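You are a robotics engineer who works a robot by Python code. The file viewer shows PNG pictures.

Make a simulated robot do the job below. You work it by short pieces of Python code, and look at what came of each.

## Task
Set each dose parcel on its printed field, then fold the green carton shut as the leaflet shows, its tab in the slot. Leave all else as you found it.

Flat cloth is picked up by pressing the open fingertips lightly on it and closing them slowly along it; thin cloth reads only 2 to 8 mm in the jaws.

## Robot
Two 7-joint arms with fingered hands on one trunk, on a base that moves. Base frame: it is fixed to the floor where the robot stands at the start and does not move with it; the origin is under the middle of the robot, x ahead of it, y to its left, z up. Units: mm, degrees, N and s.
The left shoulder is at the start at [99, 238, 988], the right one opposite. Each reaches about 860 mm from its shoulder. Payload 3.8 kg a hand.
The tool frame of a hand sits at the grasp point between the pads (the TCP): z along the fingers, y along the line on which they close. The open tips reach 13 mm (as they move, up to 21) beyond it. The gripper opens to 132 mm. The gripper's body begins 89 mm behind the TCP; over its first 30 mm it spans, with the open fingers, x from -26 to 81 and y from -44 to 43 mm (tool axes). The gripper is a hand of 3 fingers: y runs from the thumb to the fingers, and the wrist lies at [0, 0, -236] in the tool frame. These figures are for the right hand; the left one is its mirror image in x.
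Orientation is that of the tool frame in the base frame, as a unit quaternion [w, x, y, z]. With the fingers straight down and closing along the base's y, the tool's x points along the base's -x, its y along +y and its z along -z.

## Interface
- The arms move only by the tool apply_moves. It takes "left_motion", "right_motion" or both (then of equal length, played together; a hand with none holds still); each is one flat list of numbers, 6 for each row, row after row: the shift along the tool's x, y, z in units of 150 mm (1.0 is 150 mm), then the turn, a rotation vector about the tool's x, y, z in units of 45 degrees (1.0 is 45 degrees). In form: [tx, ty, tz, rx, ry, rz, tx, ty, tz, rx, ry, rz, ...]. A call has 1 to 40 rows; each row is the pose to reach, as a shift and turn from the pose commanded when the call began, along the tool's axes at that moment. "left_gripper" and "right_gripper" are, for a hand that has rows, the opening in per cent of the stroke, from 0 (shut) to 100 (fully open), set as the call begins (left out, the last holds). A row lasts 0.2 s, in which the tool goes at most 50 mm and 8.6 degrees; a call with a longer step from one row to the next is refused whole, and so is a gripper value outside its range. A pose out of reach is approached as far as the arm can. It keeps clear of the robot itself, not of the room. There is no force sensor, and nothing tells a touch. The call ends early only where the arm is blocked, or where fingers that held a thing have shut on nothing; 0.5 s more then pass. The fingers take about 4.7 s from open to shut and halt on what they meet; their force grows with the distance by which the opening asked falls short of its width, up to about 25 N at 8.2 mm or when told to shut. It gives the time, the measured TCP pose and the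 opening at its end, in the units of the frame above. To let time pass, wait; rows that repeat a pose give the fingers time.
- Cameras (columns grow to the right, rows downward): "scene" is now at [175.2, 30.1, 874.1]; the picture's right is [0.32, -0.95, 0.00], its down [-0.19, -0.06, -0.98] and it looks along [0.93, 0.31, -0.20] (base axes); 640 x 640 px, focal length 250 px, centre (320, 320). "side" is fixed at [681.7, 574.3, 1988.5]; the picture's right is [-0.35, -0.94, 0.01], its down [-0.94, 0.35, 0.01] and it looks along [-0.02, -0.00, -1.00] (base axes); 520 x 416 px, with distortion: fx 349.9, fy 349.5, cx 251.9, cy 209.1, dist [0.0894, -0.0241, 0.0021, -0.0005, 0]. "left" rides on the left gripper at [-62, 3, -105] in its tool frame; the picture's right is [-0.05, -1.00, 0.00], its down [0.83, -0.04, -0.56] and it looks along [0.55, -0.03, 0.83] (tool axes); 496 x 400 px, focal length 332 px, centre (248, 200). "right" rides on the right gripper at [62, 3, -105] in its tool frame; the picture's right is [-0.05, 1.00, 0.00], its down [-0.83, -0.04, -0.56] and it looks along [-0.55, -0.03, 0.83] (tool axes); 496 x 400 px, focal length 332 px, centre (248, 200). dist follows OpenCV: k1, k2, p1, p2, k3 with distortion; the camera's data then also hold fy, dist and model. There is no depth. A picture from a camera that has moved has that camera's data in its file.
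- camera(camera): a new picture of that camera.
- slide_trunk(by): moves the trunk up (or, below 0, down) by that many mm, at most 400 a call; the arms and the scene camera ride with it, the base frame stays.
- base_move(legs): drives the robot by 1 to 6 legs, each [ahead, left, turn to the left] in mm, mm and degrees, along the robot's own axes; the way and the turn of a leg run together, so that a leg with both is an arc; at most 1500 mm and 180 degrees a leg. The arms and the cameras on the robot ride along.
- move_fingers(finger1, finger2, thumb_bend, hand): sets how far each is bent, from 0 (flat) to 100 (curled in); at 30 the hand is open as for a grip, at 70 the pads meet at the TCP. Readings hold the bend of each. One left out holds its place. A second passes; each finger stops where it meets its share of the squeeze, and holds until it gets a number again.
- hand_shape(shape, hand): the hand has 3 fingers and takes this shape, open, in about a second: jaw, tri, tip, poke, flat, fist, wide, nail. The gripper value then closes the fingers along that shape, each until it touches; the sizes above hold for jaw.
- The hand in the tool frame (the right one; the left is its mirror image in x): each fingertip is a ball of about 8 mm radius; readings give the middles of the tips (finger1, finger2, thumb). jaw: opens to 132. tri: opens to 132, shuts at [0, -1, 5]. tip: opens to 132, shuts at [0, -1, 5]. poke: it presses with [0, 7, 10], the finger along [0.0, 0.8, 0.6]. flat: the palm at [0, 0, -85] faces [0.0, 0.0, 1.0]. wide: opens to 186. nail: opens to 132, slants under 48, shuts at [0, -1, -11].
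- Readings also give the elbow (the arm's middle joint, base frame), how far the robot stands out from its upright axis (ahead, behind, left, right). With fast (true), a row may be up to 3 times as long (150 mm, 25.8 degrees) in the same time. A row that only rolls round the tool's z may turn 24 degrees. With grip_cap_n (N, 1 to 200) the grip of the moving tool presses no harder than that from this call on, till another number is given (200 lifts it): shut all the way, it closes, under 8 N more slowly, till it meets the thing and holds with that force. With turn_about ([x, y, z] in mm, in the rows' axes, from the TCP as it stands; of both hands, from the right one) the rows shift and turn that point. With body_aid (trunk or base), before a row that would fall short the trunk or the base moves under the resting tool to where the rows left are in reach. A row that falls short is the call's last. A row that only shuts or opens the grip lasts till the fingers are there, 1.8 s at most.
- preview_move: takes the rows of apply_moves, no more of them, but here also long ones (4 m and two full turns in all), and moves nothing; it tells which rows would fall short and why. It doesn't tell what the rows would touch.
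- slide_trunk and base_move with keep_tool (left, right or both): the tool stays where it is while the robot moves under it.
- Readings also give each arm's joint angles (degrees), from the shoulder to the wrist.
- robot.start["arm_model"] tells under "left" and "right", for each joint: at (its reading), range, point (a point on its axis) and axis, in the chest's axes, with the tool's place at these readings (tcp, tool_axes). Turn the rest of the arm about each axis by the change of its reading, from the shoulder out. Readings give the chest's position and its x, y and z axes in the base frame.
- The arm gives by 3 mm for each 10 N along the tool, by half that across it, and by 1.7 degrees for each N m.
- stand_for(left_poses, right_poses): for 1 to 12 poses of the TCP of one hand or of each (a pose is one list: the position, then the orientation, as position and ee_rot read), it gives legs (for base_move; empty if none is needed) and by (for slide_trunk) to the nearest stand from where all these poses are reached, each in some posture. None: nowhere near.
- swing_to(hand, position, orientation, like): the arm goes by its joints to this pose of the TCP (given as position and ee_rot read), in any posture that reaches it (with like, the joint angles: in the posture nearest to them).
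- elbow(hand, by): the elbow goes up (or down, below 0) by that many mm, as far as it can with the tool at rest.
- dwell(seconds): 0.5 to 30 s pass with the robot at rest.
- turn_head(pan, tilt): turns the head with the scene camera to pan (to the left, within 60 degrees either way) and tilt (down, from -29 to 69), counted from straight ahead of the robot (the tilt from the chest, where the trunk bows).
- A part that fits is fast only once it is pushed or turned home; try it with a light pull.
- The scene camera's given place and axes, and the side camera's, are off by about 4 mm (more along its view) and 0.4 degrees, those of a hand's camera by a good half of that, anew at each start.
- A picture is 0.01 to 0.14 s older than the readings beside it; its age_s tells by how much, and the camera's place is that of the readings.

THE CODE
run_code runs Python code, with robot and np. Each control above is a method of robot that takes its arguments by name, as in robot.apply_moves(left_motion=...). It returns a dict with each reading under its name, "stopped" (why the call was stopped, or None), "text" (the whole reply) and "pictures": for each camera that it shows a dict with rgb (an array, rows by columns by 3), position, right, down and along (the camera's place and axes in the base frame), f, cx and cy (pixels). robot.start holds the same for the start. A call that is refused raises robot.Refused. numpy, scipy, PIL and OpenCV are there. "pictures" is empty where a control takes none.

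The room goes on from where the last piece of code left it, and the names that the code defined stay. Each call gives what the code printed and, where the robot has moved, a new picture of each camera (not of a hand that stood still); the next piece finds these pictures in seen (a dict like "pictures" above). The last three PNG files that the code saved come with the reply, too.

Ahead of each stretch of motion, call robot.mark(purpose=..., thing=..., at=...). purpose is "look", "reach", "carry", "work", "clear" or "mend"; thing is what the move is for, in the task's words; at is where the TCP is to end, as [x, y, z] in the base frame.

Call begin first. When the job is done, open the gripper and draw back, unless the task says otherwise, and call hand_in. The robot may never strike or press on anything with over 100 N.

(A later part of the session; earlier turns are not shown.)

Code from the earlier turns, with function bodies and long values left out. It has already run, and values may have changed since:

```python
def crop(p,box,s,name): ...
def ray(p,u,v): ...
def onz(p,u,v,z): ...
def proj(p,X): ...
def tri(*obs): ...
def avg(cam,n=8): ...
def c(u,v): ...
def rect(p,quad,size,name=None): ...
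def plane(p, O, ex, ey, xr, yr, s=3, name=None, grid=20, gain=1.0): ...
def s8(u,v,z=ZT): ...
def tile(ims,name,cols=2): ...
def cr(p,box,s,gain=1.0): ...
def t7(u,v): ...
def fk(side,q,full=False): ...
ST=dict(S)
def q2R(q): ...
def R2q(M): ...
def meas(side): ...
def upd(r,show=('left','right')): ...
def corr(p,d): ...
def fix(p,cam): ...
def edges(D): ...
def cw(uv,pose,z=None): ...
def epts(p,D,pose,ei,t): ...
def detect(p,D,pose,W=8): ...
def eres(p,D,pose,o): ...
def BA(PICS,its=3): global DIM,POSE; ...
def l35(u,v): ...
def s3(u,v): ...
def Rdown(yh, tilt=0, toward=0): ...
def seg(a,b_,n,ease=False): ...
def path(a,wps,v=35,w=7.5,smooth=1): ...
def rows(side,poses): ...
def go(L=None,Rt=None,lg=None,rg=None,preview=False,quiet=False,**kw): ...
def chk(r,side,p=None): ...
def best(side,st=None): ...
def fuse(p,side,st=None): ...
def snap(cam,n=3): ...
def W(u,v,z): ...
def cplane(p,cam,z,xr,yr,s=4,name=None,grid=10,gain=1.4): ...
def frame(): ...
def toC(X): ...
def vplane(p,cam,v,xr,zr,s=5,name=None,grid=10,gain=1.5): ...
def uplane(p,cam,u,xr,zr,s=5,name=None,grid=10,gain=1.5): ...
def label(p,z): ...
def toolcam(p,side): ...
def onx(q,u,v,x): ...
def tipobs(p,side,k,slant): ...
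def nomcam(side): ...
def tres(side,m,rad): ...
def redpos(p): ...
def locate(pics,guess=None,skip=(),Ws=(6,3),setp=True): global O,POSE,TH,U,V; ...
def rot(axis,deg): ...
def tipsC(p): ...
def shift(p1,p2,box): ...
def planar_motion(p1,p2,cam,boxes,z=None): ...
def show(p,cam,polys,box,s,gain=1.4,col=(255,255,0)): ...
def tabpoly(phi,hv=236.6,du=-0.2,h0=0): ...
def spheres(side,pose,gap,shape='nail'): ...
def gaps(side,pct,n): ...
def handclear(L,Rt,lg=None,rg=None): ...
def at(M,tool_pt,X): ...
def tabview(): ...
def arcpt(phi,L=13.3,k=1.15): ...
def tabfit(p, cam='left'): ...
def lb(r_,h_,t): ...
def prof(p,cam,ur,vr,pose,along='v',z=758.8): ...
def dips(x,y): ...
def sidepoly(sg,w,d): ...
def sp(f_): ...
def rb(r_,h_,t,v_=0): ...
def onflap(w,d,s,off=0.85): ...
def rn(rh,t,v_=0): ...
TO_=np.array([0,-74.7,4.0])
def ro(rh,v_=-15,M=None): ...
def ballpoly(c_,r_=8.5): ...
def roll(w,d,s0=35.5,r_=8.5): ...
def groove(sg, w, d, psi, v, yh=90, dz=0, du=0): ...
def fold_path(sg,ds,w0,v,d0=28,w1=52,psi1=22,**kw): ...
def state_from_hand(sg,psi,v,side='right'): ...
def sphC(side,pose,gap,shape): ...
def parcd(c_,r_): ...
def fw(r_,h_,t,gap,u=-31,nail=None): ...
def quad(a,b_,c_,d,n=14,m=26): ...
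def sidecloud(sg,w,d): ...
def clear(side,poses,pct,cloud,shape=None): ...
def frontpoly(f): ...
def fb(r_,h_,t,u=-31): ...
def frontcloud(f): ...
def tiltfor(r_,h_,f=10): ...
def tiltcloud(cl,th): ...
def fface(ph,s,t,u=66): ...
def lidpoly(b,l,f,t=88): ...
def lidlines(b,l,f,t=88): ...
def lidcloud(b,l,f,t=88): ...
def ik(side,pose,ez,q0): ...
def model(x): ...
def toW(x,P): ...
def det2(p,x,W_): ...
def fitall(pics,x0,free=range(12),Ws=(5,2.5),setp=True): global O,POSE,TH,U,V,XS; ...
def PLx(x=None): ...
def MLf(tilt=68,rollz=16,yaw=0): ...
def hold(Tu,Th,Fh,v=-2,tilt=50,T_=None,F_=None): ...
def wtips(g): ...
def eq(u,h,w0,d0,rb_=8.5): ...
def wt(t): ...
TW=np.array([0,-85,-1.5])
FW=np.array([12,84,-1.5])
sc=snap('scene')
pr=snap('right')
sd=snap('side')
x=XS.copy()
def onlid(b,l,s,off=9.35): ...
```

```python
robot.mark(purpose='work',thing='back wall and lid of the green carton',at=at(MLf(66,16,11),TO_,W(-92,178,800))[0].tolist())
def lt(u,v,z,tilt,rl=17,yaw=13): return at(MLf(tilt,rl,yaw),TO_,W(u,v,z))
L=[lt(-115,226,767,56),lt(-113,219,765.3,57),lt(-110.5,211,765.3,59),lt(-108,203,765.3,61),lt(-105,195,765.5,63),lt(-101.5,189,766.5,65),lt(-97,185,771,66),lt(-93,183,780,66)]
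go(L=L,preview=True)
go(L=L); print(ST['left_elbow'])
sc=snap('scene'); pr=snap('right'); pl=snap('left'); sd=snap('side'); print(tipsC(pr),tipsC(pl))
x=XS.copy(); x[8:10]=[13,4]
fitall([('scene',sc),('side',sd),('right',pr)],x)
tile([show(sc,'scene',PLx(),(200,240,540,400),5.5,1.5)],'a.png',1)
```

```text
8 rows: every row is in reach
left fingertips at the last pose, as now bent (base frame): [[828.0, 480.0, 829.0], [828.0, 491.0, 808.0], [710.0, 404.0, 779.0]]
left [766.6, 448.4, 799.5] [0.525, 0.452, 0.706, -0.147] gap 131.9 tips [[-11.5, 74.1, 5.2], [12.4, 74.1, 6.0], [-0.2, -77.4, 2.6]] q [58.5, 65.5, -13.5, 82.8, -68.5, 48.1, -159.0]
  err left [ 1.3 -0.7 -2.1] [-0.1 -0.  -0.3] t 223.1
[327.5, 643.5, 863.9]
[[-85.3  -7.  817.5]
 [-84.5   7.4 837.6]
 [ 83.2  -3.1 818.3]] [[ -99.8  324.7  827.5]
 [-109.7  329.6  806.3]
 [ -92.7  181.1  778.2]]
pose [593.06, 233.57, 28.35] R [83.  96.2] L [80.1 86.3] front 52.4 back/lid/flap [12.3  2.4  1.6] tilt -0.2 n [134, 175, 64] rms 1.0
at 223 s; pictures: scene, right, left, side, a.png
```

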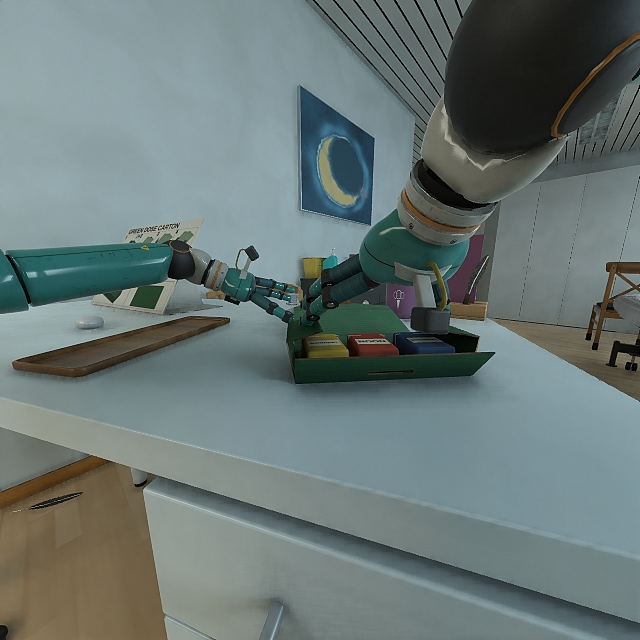

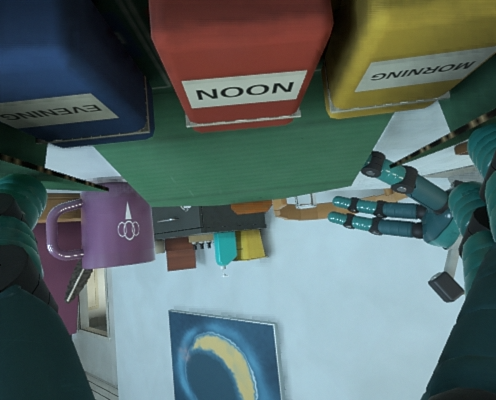

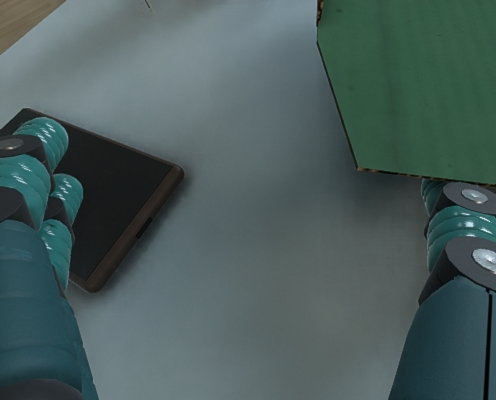

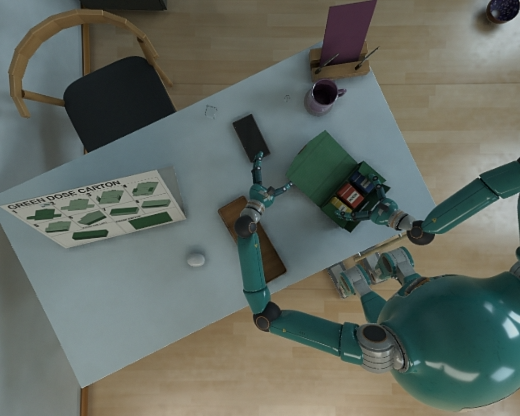

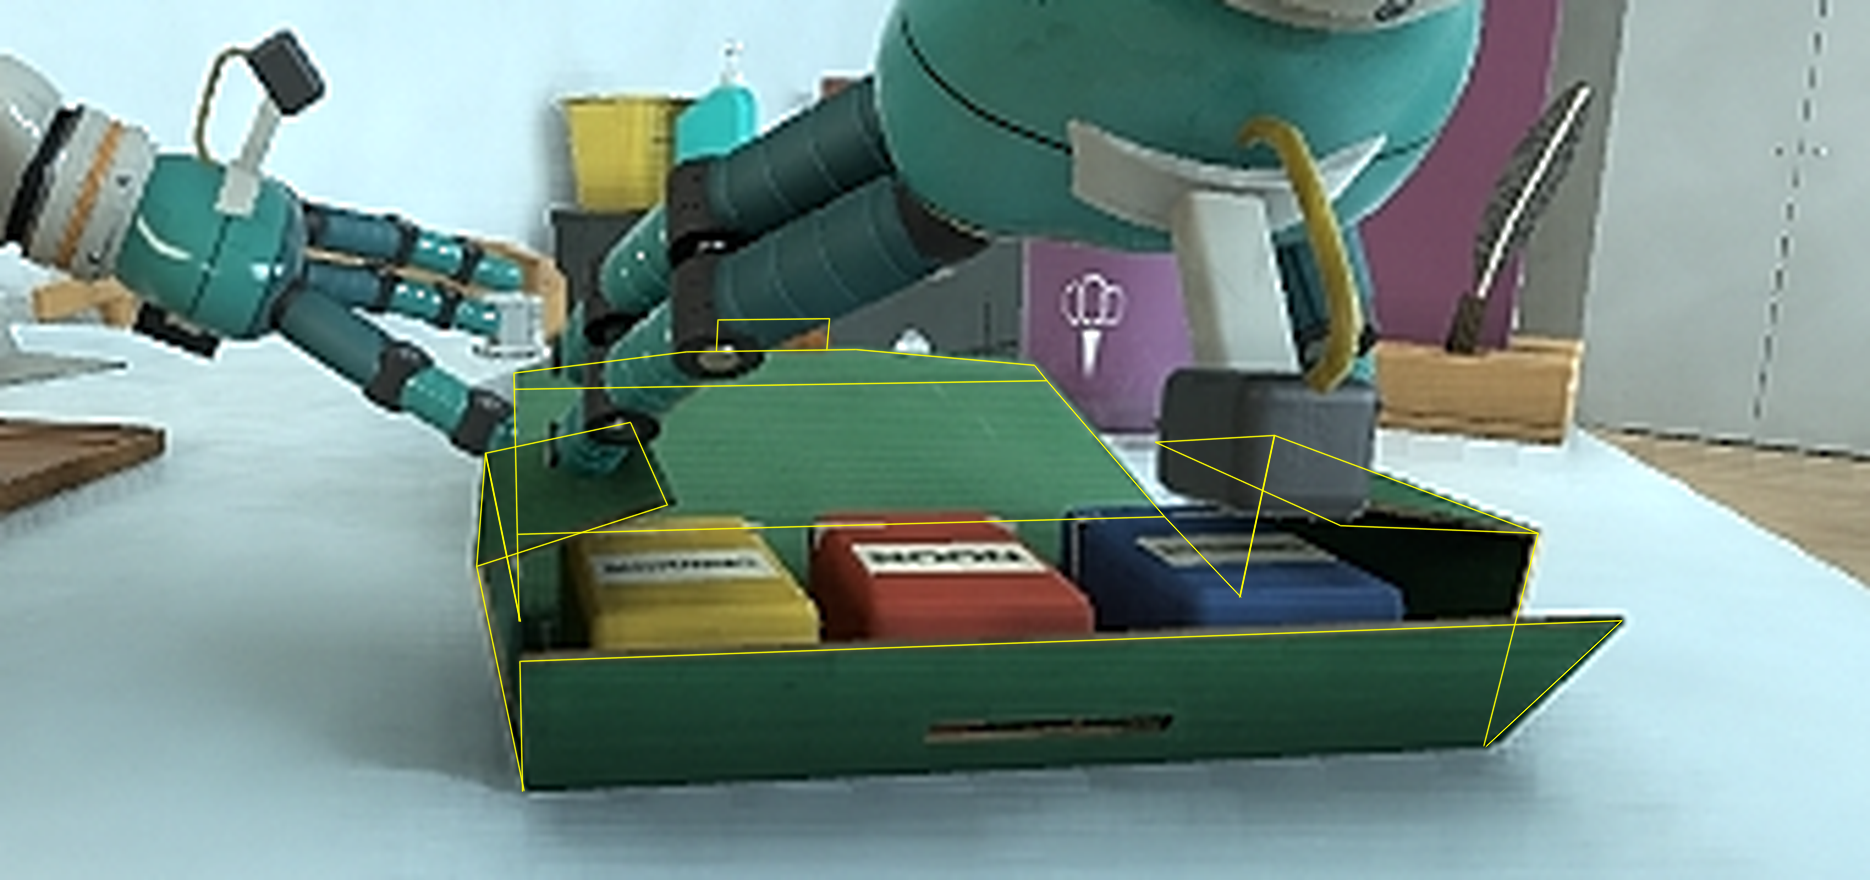

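```python
def lidpose(b,l,s,u,tilt,rl,yaw):
    v,h=onlid(b,l,s); return lt(u,v,760.2+h,tilt,rl,yaw)
LS=[(17,5,82,-90,68,15,12),(25,9,80,-88,69,13,11),(33,12,78,-87,69,11,9),(41,16,76,-86,68,9,7),(47,22,74,-85,66,7,5),(52,29,72,-83,63,5,2),(58,35,70,-80,59,3,0),(63,39,70,-76,54,1,0)]
L=[lidpose(*x) for x in LS]
clear('left',L,None,[lidcloud(x[0],x[1],0) for x in LS]); handclear(L,None); go(L=L,preview=True)
go(L=L); print(ST['left_elbow'])
sc=snap('scene'); pr=snap('right'); pl=snap('left'); sd=snap('side'); print(tipsC(pr),tipsC(pl))
x=XS.copy(); x[8:11]=[63,39,0]
fitall([('scene',sc),('side',sd),('right',pr),('left',pl)],x,Ws=(7,4,2.5))
tile([show(sc,'scene',PLx(),(200,200,540,400),5.5,1.5)],'a.png',1)
```

```text
0: p131 c-5.3thd z28 | 1: p124 c-4.4thd z49 | 2: p117 c-3.8thmT z67 | 3: p110 c-3.1thmT z82 | 4: p102 c-1.6thmT z93 | 5: p95 c-0.2thdT z100 | 6: p87 c-0.2thdT z100 | 7: p83 c-0.0thdT z98
0:157(thmT/f2dT) z28,51 1:144(thdT/f2dT) z49,51 2:130(thdT/f2dT) z67,51 3:114(thdT/f2dT) z83,51 4:98(thdT/f2dT) z93,51 5:83(thdT/f2dT) z100,51 6:66(thdT/f2dT) z101,51 7:55(thdT/f2dT) z99,51
8 rows: every row is in reach
left fingertips at the last pose, as now bent (base frame): [[752.0, 394.0, 884.0], [746.0, 406.0, 864.0], [614.0, 332.0, 873.0]]
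left [682.6, 370.1, 876.6] [0.395, 0.462, 0.76, -0.229] gap 131.3 tips [[-11.5, 74.1, 5.2], [12.4, 74.1, 6.0], [-0.2, -75.4, 3.6]] q [68.4, 79.1, -21.2, 102.2, -68.1, 57.1, -125.6]
  err left [ 1.8  0.  -0.3] [-0.2 -0.3  0.1] t 225.2
[326.6, 667.3, 943.7]
[[-86.6  -6.9 817.3]
 [-86.    7.6 837.4]
 [ 81.8  -0.6 818.1]] [[-66.  217.5 884. ]
 [-79.3 218.  864.1]
 [-75.1  68.3 873.3]]
pose [593.22, 229.35, 28.18] R [ 84.6 134.6] L [75.  89.1] front 47.0 back/lid/flap [ 83.6   0.6 -24. ] tilt -1.2 n [150, 160, 44, 21] rms 1.98
at 225 s; pictures: scene, left, side, a.png
```

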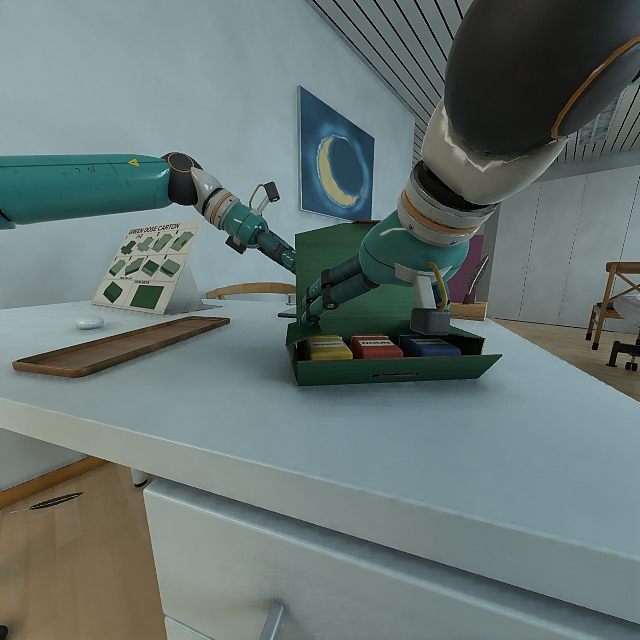

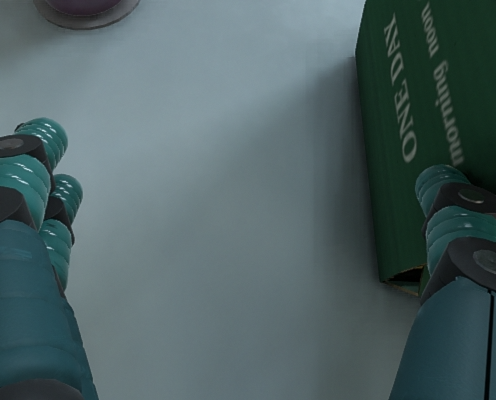

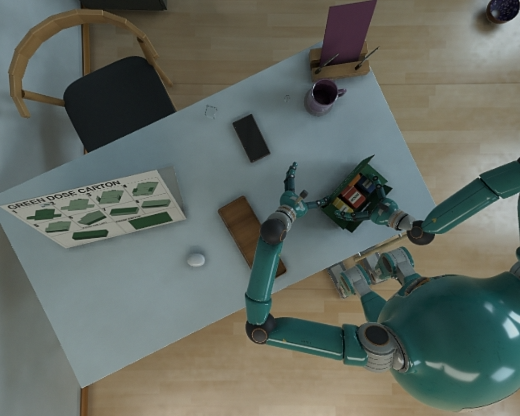

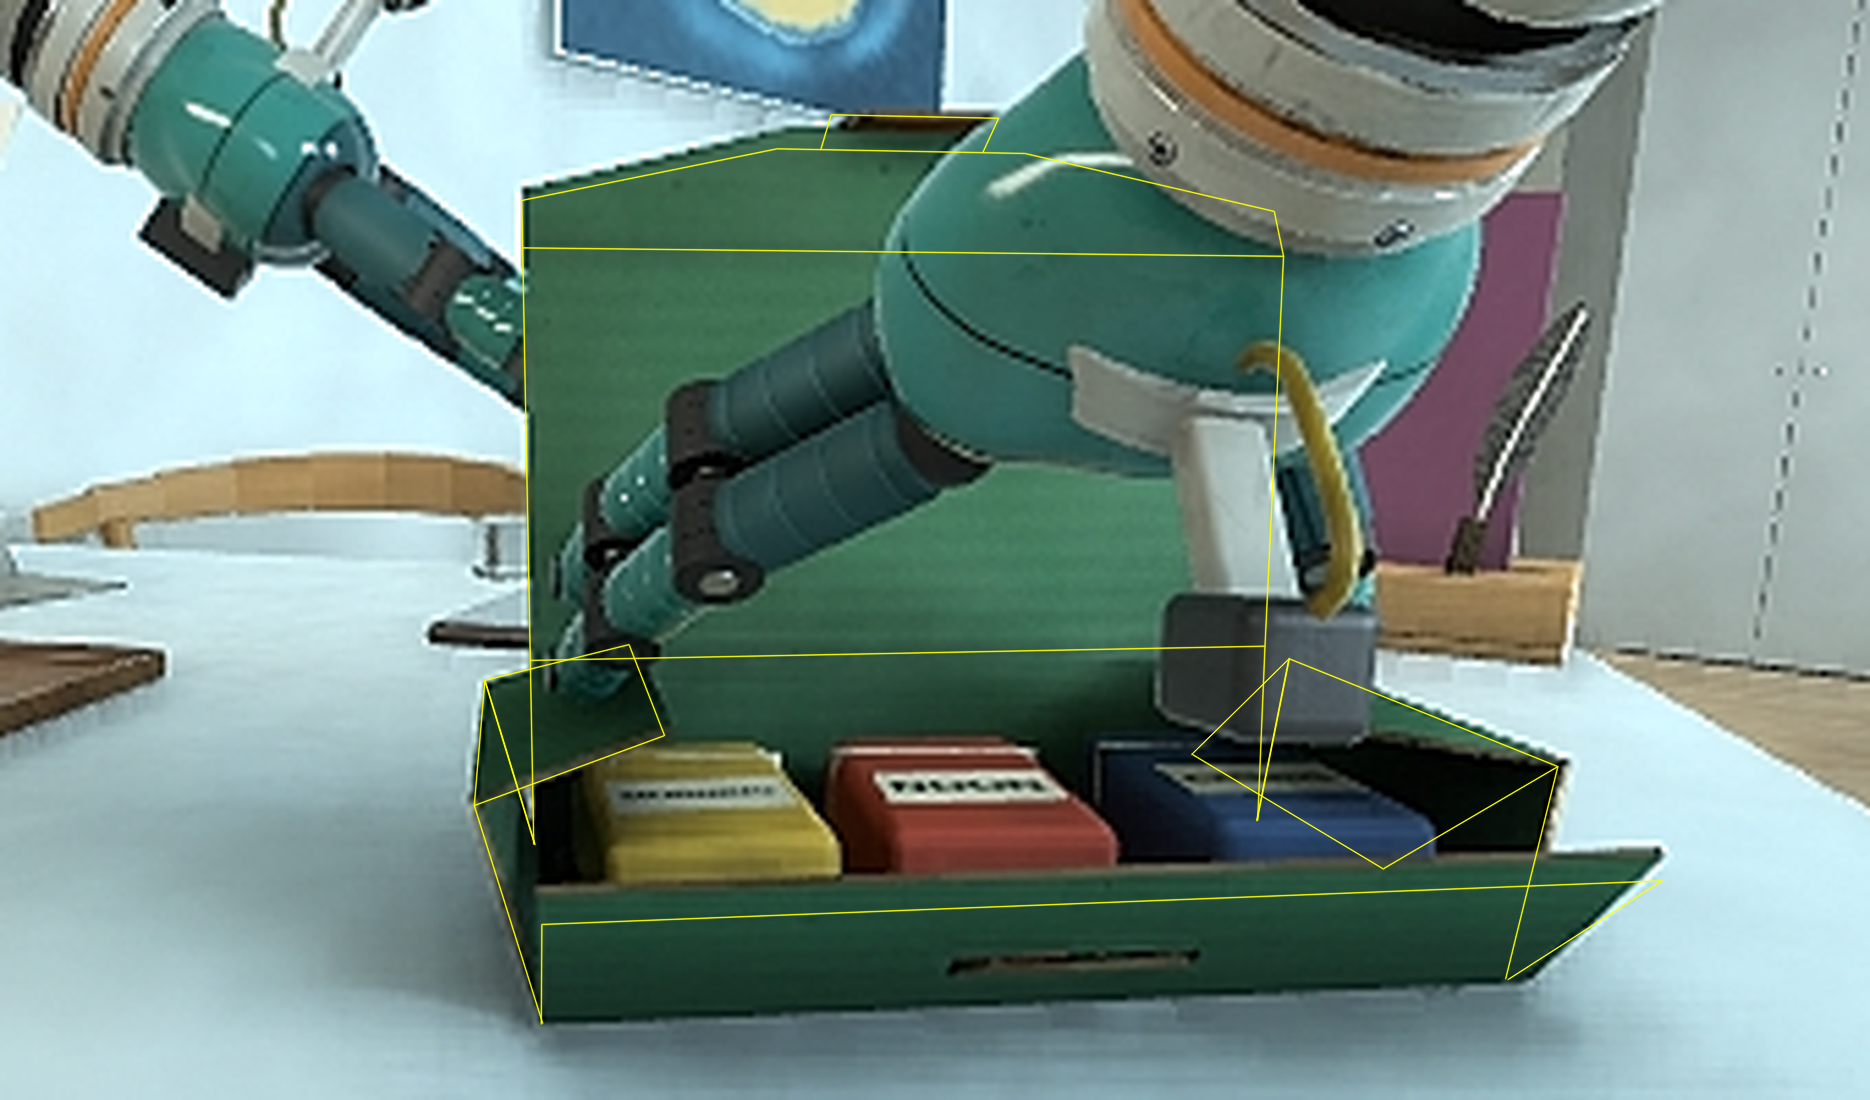

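```python
x=np.array([589,228,28.2,83,96,78,88,52.3,75,12,0,-0.3])
fitall([('scene',sc),('side',sd),('right',pr),('left',pl)],x,free=[0,1,2,3,5,8,9],Ws=(4,2.5,2))
tile([show(sc,'scene',PLx(),(250,200,520,400),4,1.5),show(sd,'side',PLx(),(300,140,410,250),7.3,1.5)],'a.png',2)
tile([show(pl,'left',PLx(),(0,0,496,400),1.8,1.5),show(pr,'right',PLx(),(0,0,496,400),1.8,1.5)],'b.png',2)
```

```text
pose [590.84, 227.81, 28.15] R [85.5 96. ] L [74.8 88. ] front 52.3 back/lid/flap [79.7  8.5  0. ] tilt -0.3 n [153, 131, 43, 14] rms 1.49
at 225 s; pictures: b.png
```

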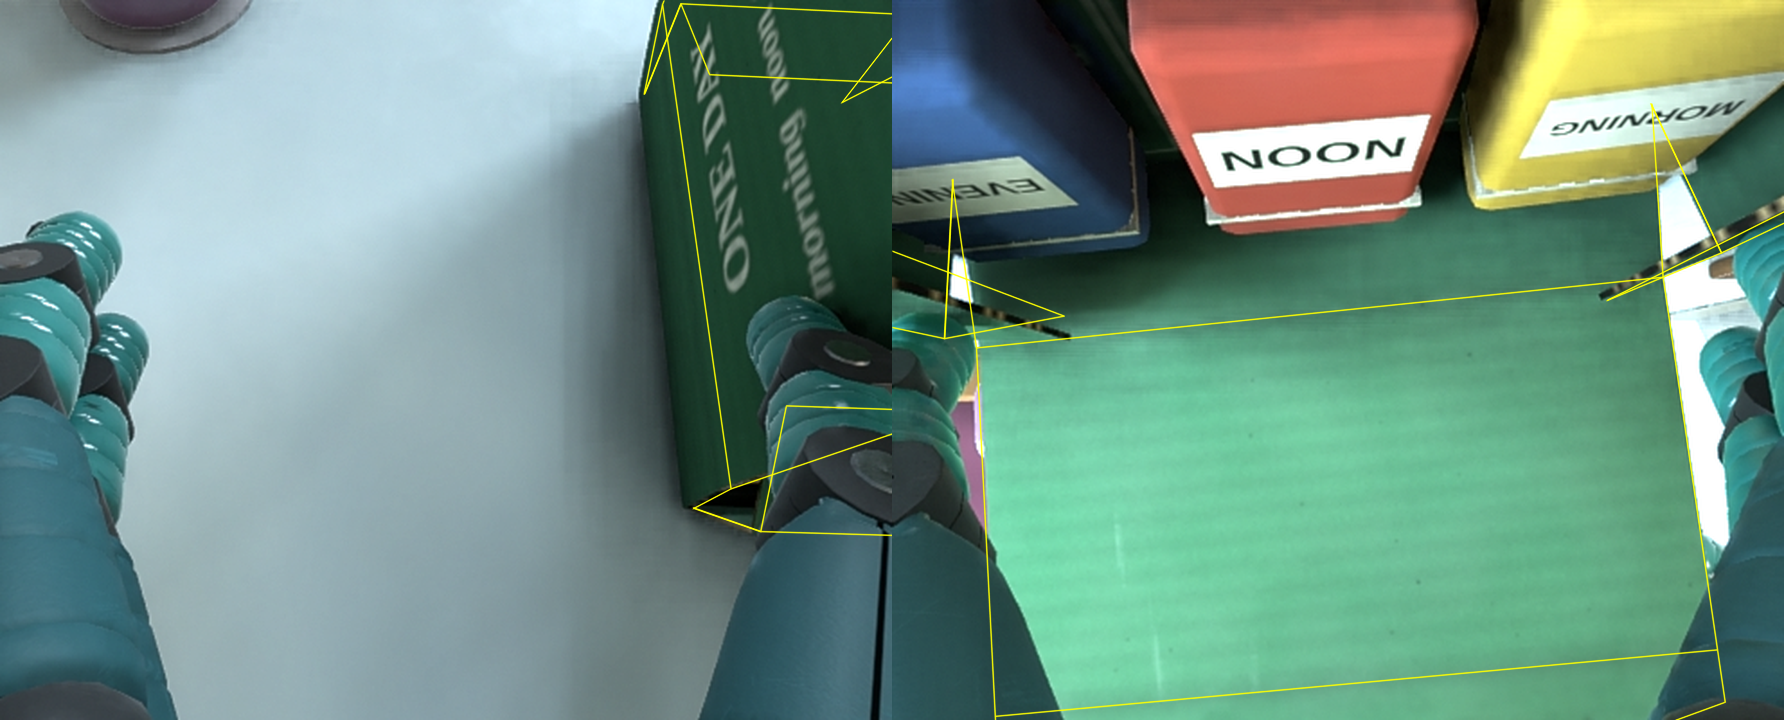

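```python
TW=np.array([0,-84.5,-1.5]); FW=np.array([12,84.5,-1.5]); print(pr['tips'],tipsC(pr),tipsC(pl))
LS=[(80,10,88,-74,52,0,0),(83,11,108,-66,49,0,0),(88,14,118,-58,45,0,0),(90,22,120,-51,40,0,0),(90,31,120,-45,35,0,0),(90,40,119,-40,30,0,0),(90,48,118,-36,25,0,0),(90,54,117,-33,21,0,0)]
L=[lidpose(*x) for x in LS]
Rt=[hold(u,57.5,56.5,v=v,tilt=t) for u,v,t in[(81,3,50),(84.5,1,50),(84.5,-2,50.5),(84.5,-9,52),(84.5,-17,54),(84.5,-25,56),(84.5,-30,58),(84.5,-31,59)]]
clear('left',L,None,[lidcloud(x[0],x[1],0) for x in LS]); clear('right',Rt,None,[np.r_[lidcloud(x[0],x[1],2),frontcloud(52)] for x in LS]); handclear(L,Rt); go(L=L,Rt=Rt,preview=True)
```

```text
[[ 12.4  84.1   0.1]
 [-12.3  84.6  -1.7]
 [  0.3 -84.   -2.3]] [[-90.6  -2.5 817.3]
 [-90.   12.  837.4]
 [ 77.8   4.4 818.1]] [[-70.8 222.  884. ]
 [-84.1 222.4 864.1]
 [-79.4  72.7 873.3]]
0: p104 c-0.2thdT z119 | 1: p122 c-0.2thdT z140 | 2: p129 c-0.1thdT z150 | 3: p126 c-0.1thdT z148 | 4: p119 c0.1thdT z141 | 5: p109 c-0.0thdT z132 | 6: p98 c0.1thdT z121 | 7: p89 c0.2thdT z113
0: p21 c39.5f2dT z49 | 1: p21 c36.9f2dT z49 | 2: p21 c31.2f2dT z49 | 3: p21 c29.3f2dT z50 | 4: p21 c28.8f2dT z50 | 5: p21 c25.9f2dT z50 | 6: p21 c19.7f2dT z48 | 7: p21 c12.3f2dT z46
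0:68(thdT/f2dT) z119,50 1:77(thdT/f2mT) z140,50 2:72(thdT/f2pT) z150,50 3:61(thdT/f2pT) z148,50 4:51(thdT/f2pT) z142,50 5:42(thdT/f2pT) z132,50 6:33(thdT/f2pT) z122,48 7:25(thdT/f2pT) z113,46
8 rows: every row is in reach
left fingertips at the last pose, as now bent (base frame): [[678.0, 298.0, 888.0], [668.0, 317.0, 878.0], [541.0, 238.0, 884.0]]
right fingertips at the last pose, as now bent (base frame): [[519.0, 286.0, 817.0], [530.0, 290.0, 838.0], [603.0, 139.0, 819.0]]
at 225 s; pictures: scene, side
```

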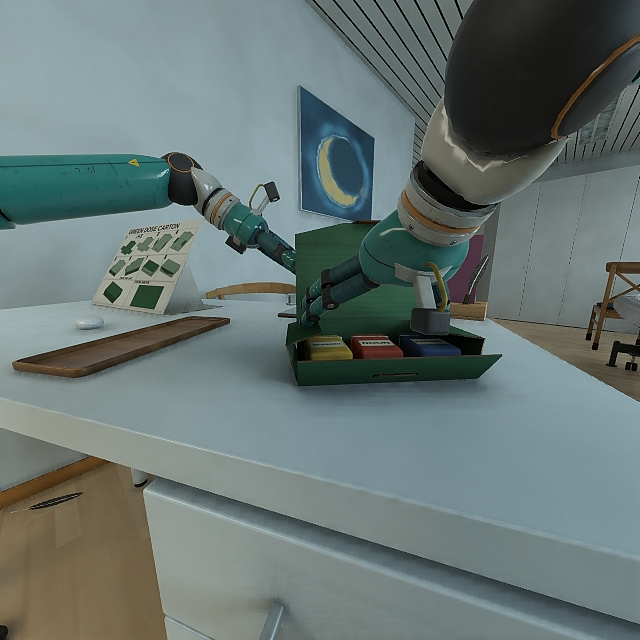

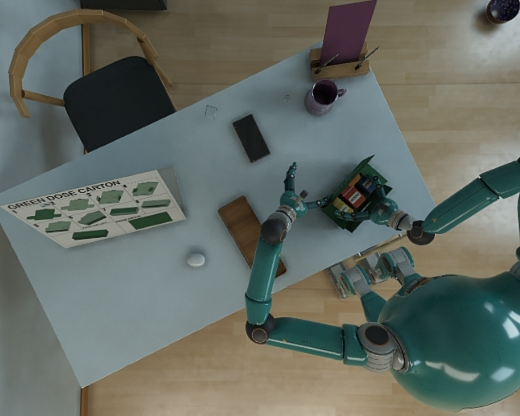

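```python
robot.mark(purpose='work',thing='back wall and lid of the green carton',at=L[4][0].tolist())
LS=[(79,10,86,-77,52,0,0),(80,10,104,-72,50,0,0),(84,12,117,-66,47,0,0),(90,15,120,-60,43,0,0),(90,24,120,-55,39,0,0),(90,33,120,-50,35,0,0)]
L=[lidpose(*x) for x in LS]
Rt=[hold(u,57,56,v=v,tilt=t) for u,v,t in[(81,4.5,50),(84.5,4.5,50)]]
go(L=L,Rt=Rt)
sc=snap('scene'); pr=snap('right'); pl=snap('left'); sd=snap('side')
x=XS.copy(); x[3:11]=[84,90,81,91,52.3,90,30,2]
fitall([('scene',sc),('side',sd),('right',pr),('left',pl)],x,free=[0,1,2,3,5,8,9],Ws=(6,4,2.5,2)); print(tipsC(pr),tipsC(pl))
tile([show(sc,'scene',PLx(),(250,200,520,400),4,1.5),show(sd,'side',PLx(),(300,140,410,250),7.3,1.5)],'c.png',2)
tile([show(pl,'left',PLx(),(0,0,496,400),1.8,1.5),show(pr,'right',PLx(),(0,0,496,400),1.8,1.5)],'b.png',2)
```

```text
left [625.8, 305.5, 916.3] [0.261, 0.488, 0.818, -0.155] gap 130.7 tips [[-11.5, 74.1, 5.2], [12.4, 74.1, 6.0], [-0.2, -75.4, 3.6]] q [93.1, 76.5, -33.5, 113.2, -79.4, 76.7, -95.3]
right [596.8, 229.7, 821.9] [0.405, -0.209, 0.881, 0.125] gap 151.7 tips [[12.4, 84.1, 0.1], [-12.3, 84.6, -1.7], [0.3, -84.0, -2.3]] q [141.7, 42.2, -105.9, 129.4, 38.6, -67.4, 25.4]
  err left [ 0.1 -0.3 -1.2] [-0.3 -0.2  0.2] t 226.9
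  err right [ 1.  -0.7  1.6] [ 0.2 -0.  -0.1] t 226.9
pose [590.19, 228.09, 27.69] R [79.1 90. ] L [80.7 91. ] front 52.3 back/lid/flap [88.4 36.7  2. ] tilt -0.3 n [153, 126, 18, 61] rms 1.42
[[-83.1  -1.2 815.6]
 [-82.7  13.2 835.7]
 [ 85.3   5.6 817.8]] [[-40.2 143.  918.4]
 [-59.3 142.8 903.9]
 [-48.8  -6.6 913.1]]
at 227 s; pictures: scene, right, left, side, b.png
```

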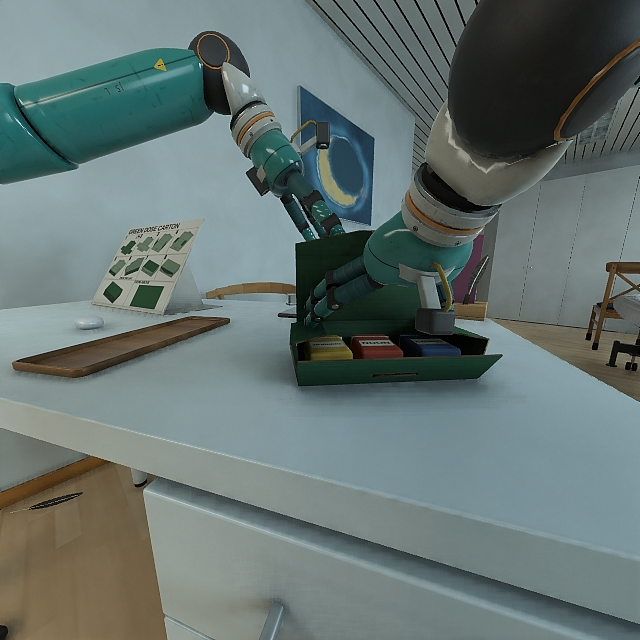

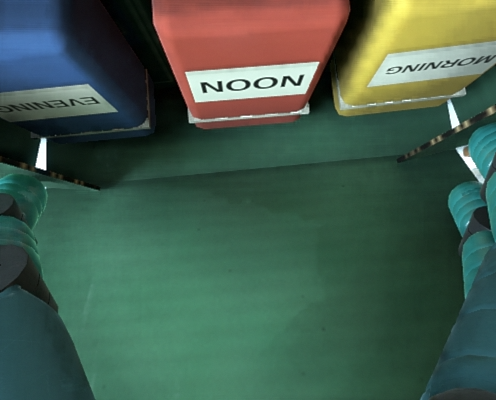

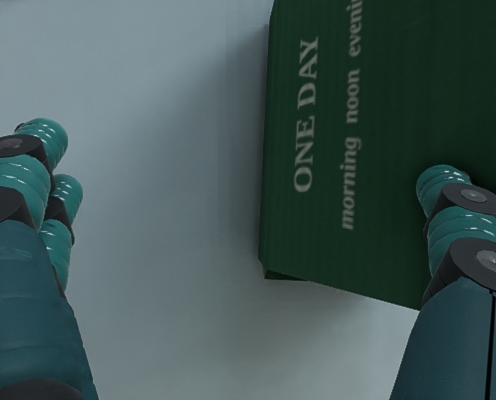

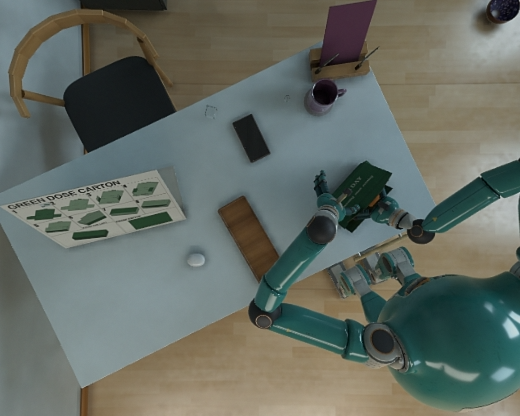

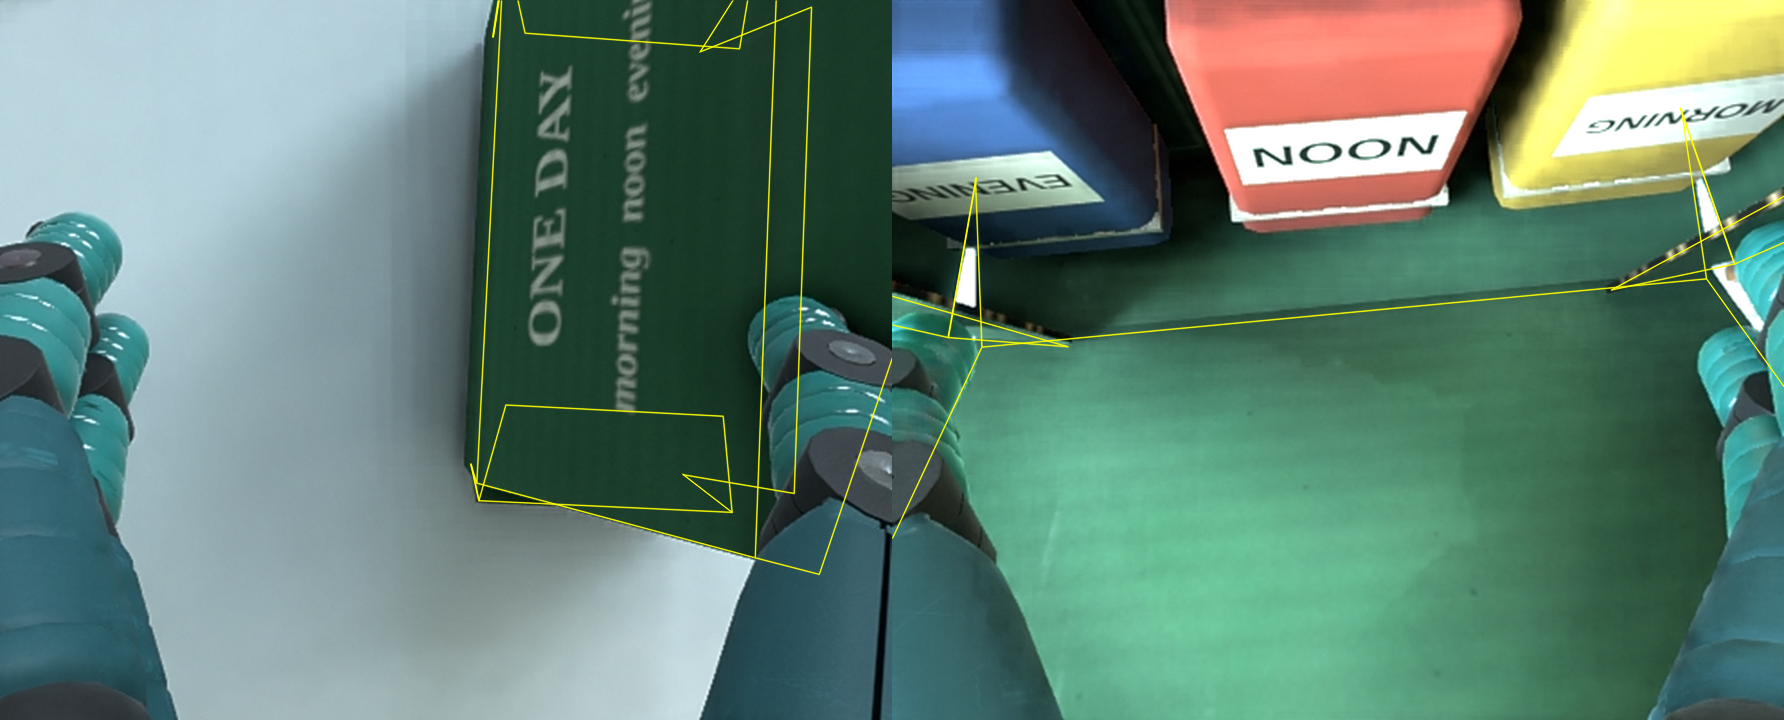

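```python
LS=[(87,42,119,-46,31,0,0),(86,48,118,-42,27,0,0),(86,53,117,-38,23,0,0),(86,57,116,-35,20,0,0),(86,60,115,-33,18,0,0)]
L=[lidpose(*x) for x in LS]
Rt=[hold(u,57,56.5,v=v,tilt=t) for u,v,t in[(84,-3,51),(84,-13,53.5),(84,-22,56),(84,-28,58),(84,-31,59)]]
clear('right',Rt,None,[np.r_[lidcloud(x[0],x[1],2),frontcloud(52)] for x in LS]); handclear(L,Rt)
robot.mark(purpose='work',thing='lid of the green carton',at=L[-1][0].tolist())
go(L=L,Rt=Rt)
sc=snap('scene'); pr=snap('right'); pl=snap('left'); sd=snap('side')
x=XS.copy(); x[3:11]=[82,90,81,91,52.3,86,60,2]
fitall([('scene',sc),('side',sd),('right',pr),('left',pl)],x,free=[0,1,2,3,5,8,9],Ws=(4,2.5,2)); print(tipsC(pr),tipsC(pl))
tile([show(sc,'scene',PLx(),(250,220,520,400),6,1.5)],'a.png',1)
tile([show(pl,'left',PLx(),(0,0,496,400),1.8,1.5),show(pr,'right',PLx(),(0,0,496,400),1.8,1.5)],'b.png',2)
```

```text
0: p21 c12.1f2dT z50 | 1: p21 c15.1f2dT z50 | 2: p21 c15.4f2dT z50 | 3: p21 c13.9f2dT z48 | 4: p21 c10.8f2mT z45
0:27(thdT/f2p) z133,50 1:26(thdT/f2pT) z127,50 2:26(thdT/f2pT) z120,50 3:26(thdT/f2pT) z114,48 4:25(thdT/f2pT) z109,46
left [609.2, 276.7, 885.1] [0.136, 0.511, 0.845, -0.081] gap 131.3 tips [[-11.5, 74.1, 5.2], [12.4, 74.1, 6.0], [0.2, -73.9, 5.2]] q [105.0, 65.4, -45.0, 111.2, -84.9, 92.2, -85.5]
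right [562.9, 214.8, 823.7] [0.471, -0.195, 0.848, 0.143] gap 151.7 tips [[11.3, 83.7, -1.5], [-12.3, 84.6, -1.7], [0.8, -85.4, -2.1]] q [138.9, 39.7, -108.1, 139.5, 24.8, -82.6, 36.2]
  err left [1.  0.5 0.9] [-0.1 -0.2  0. ] t 228.4
  err right [-0.8  0.2  2.4] [0.  0.1 0.1] t 228.4
pose [577.08, 220.77, 29.39] R [81.6 90. ] L [79.9 91. ] front 52.3 back/lid/flap [88.6 53.3  2. ] tilt -0.3 n [135, 141, 22, 52] rms 2.22
[[-85.6 -19.  819.2]
 [-85.   -7.  839.5]
 [ 83.8 -18.9 818.5]] [[-17.3 129.4 882.9]
 [-39.7 130.1 874.7]
 [-32.9 -18.2 878.9]]
at 228 s; pictures: scene, right, left, side, a.png, b.png
```

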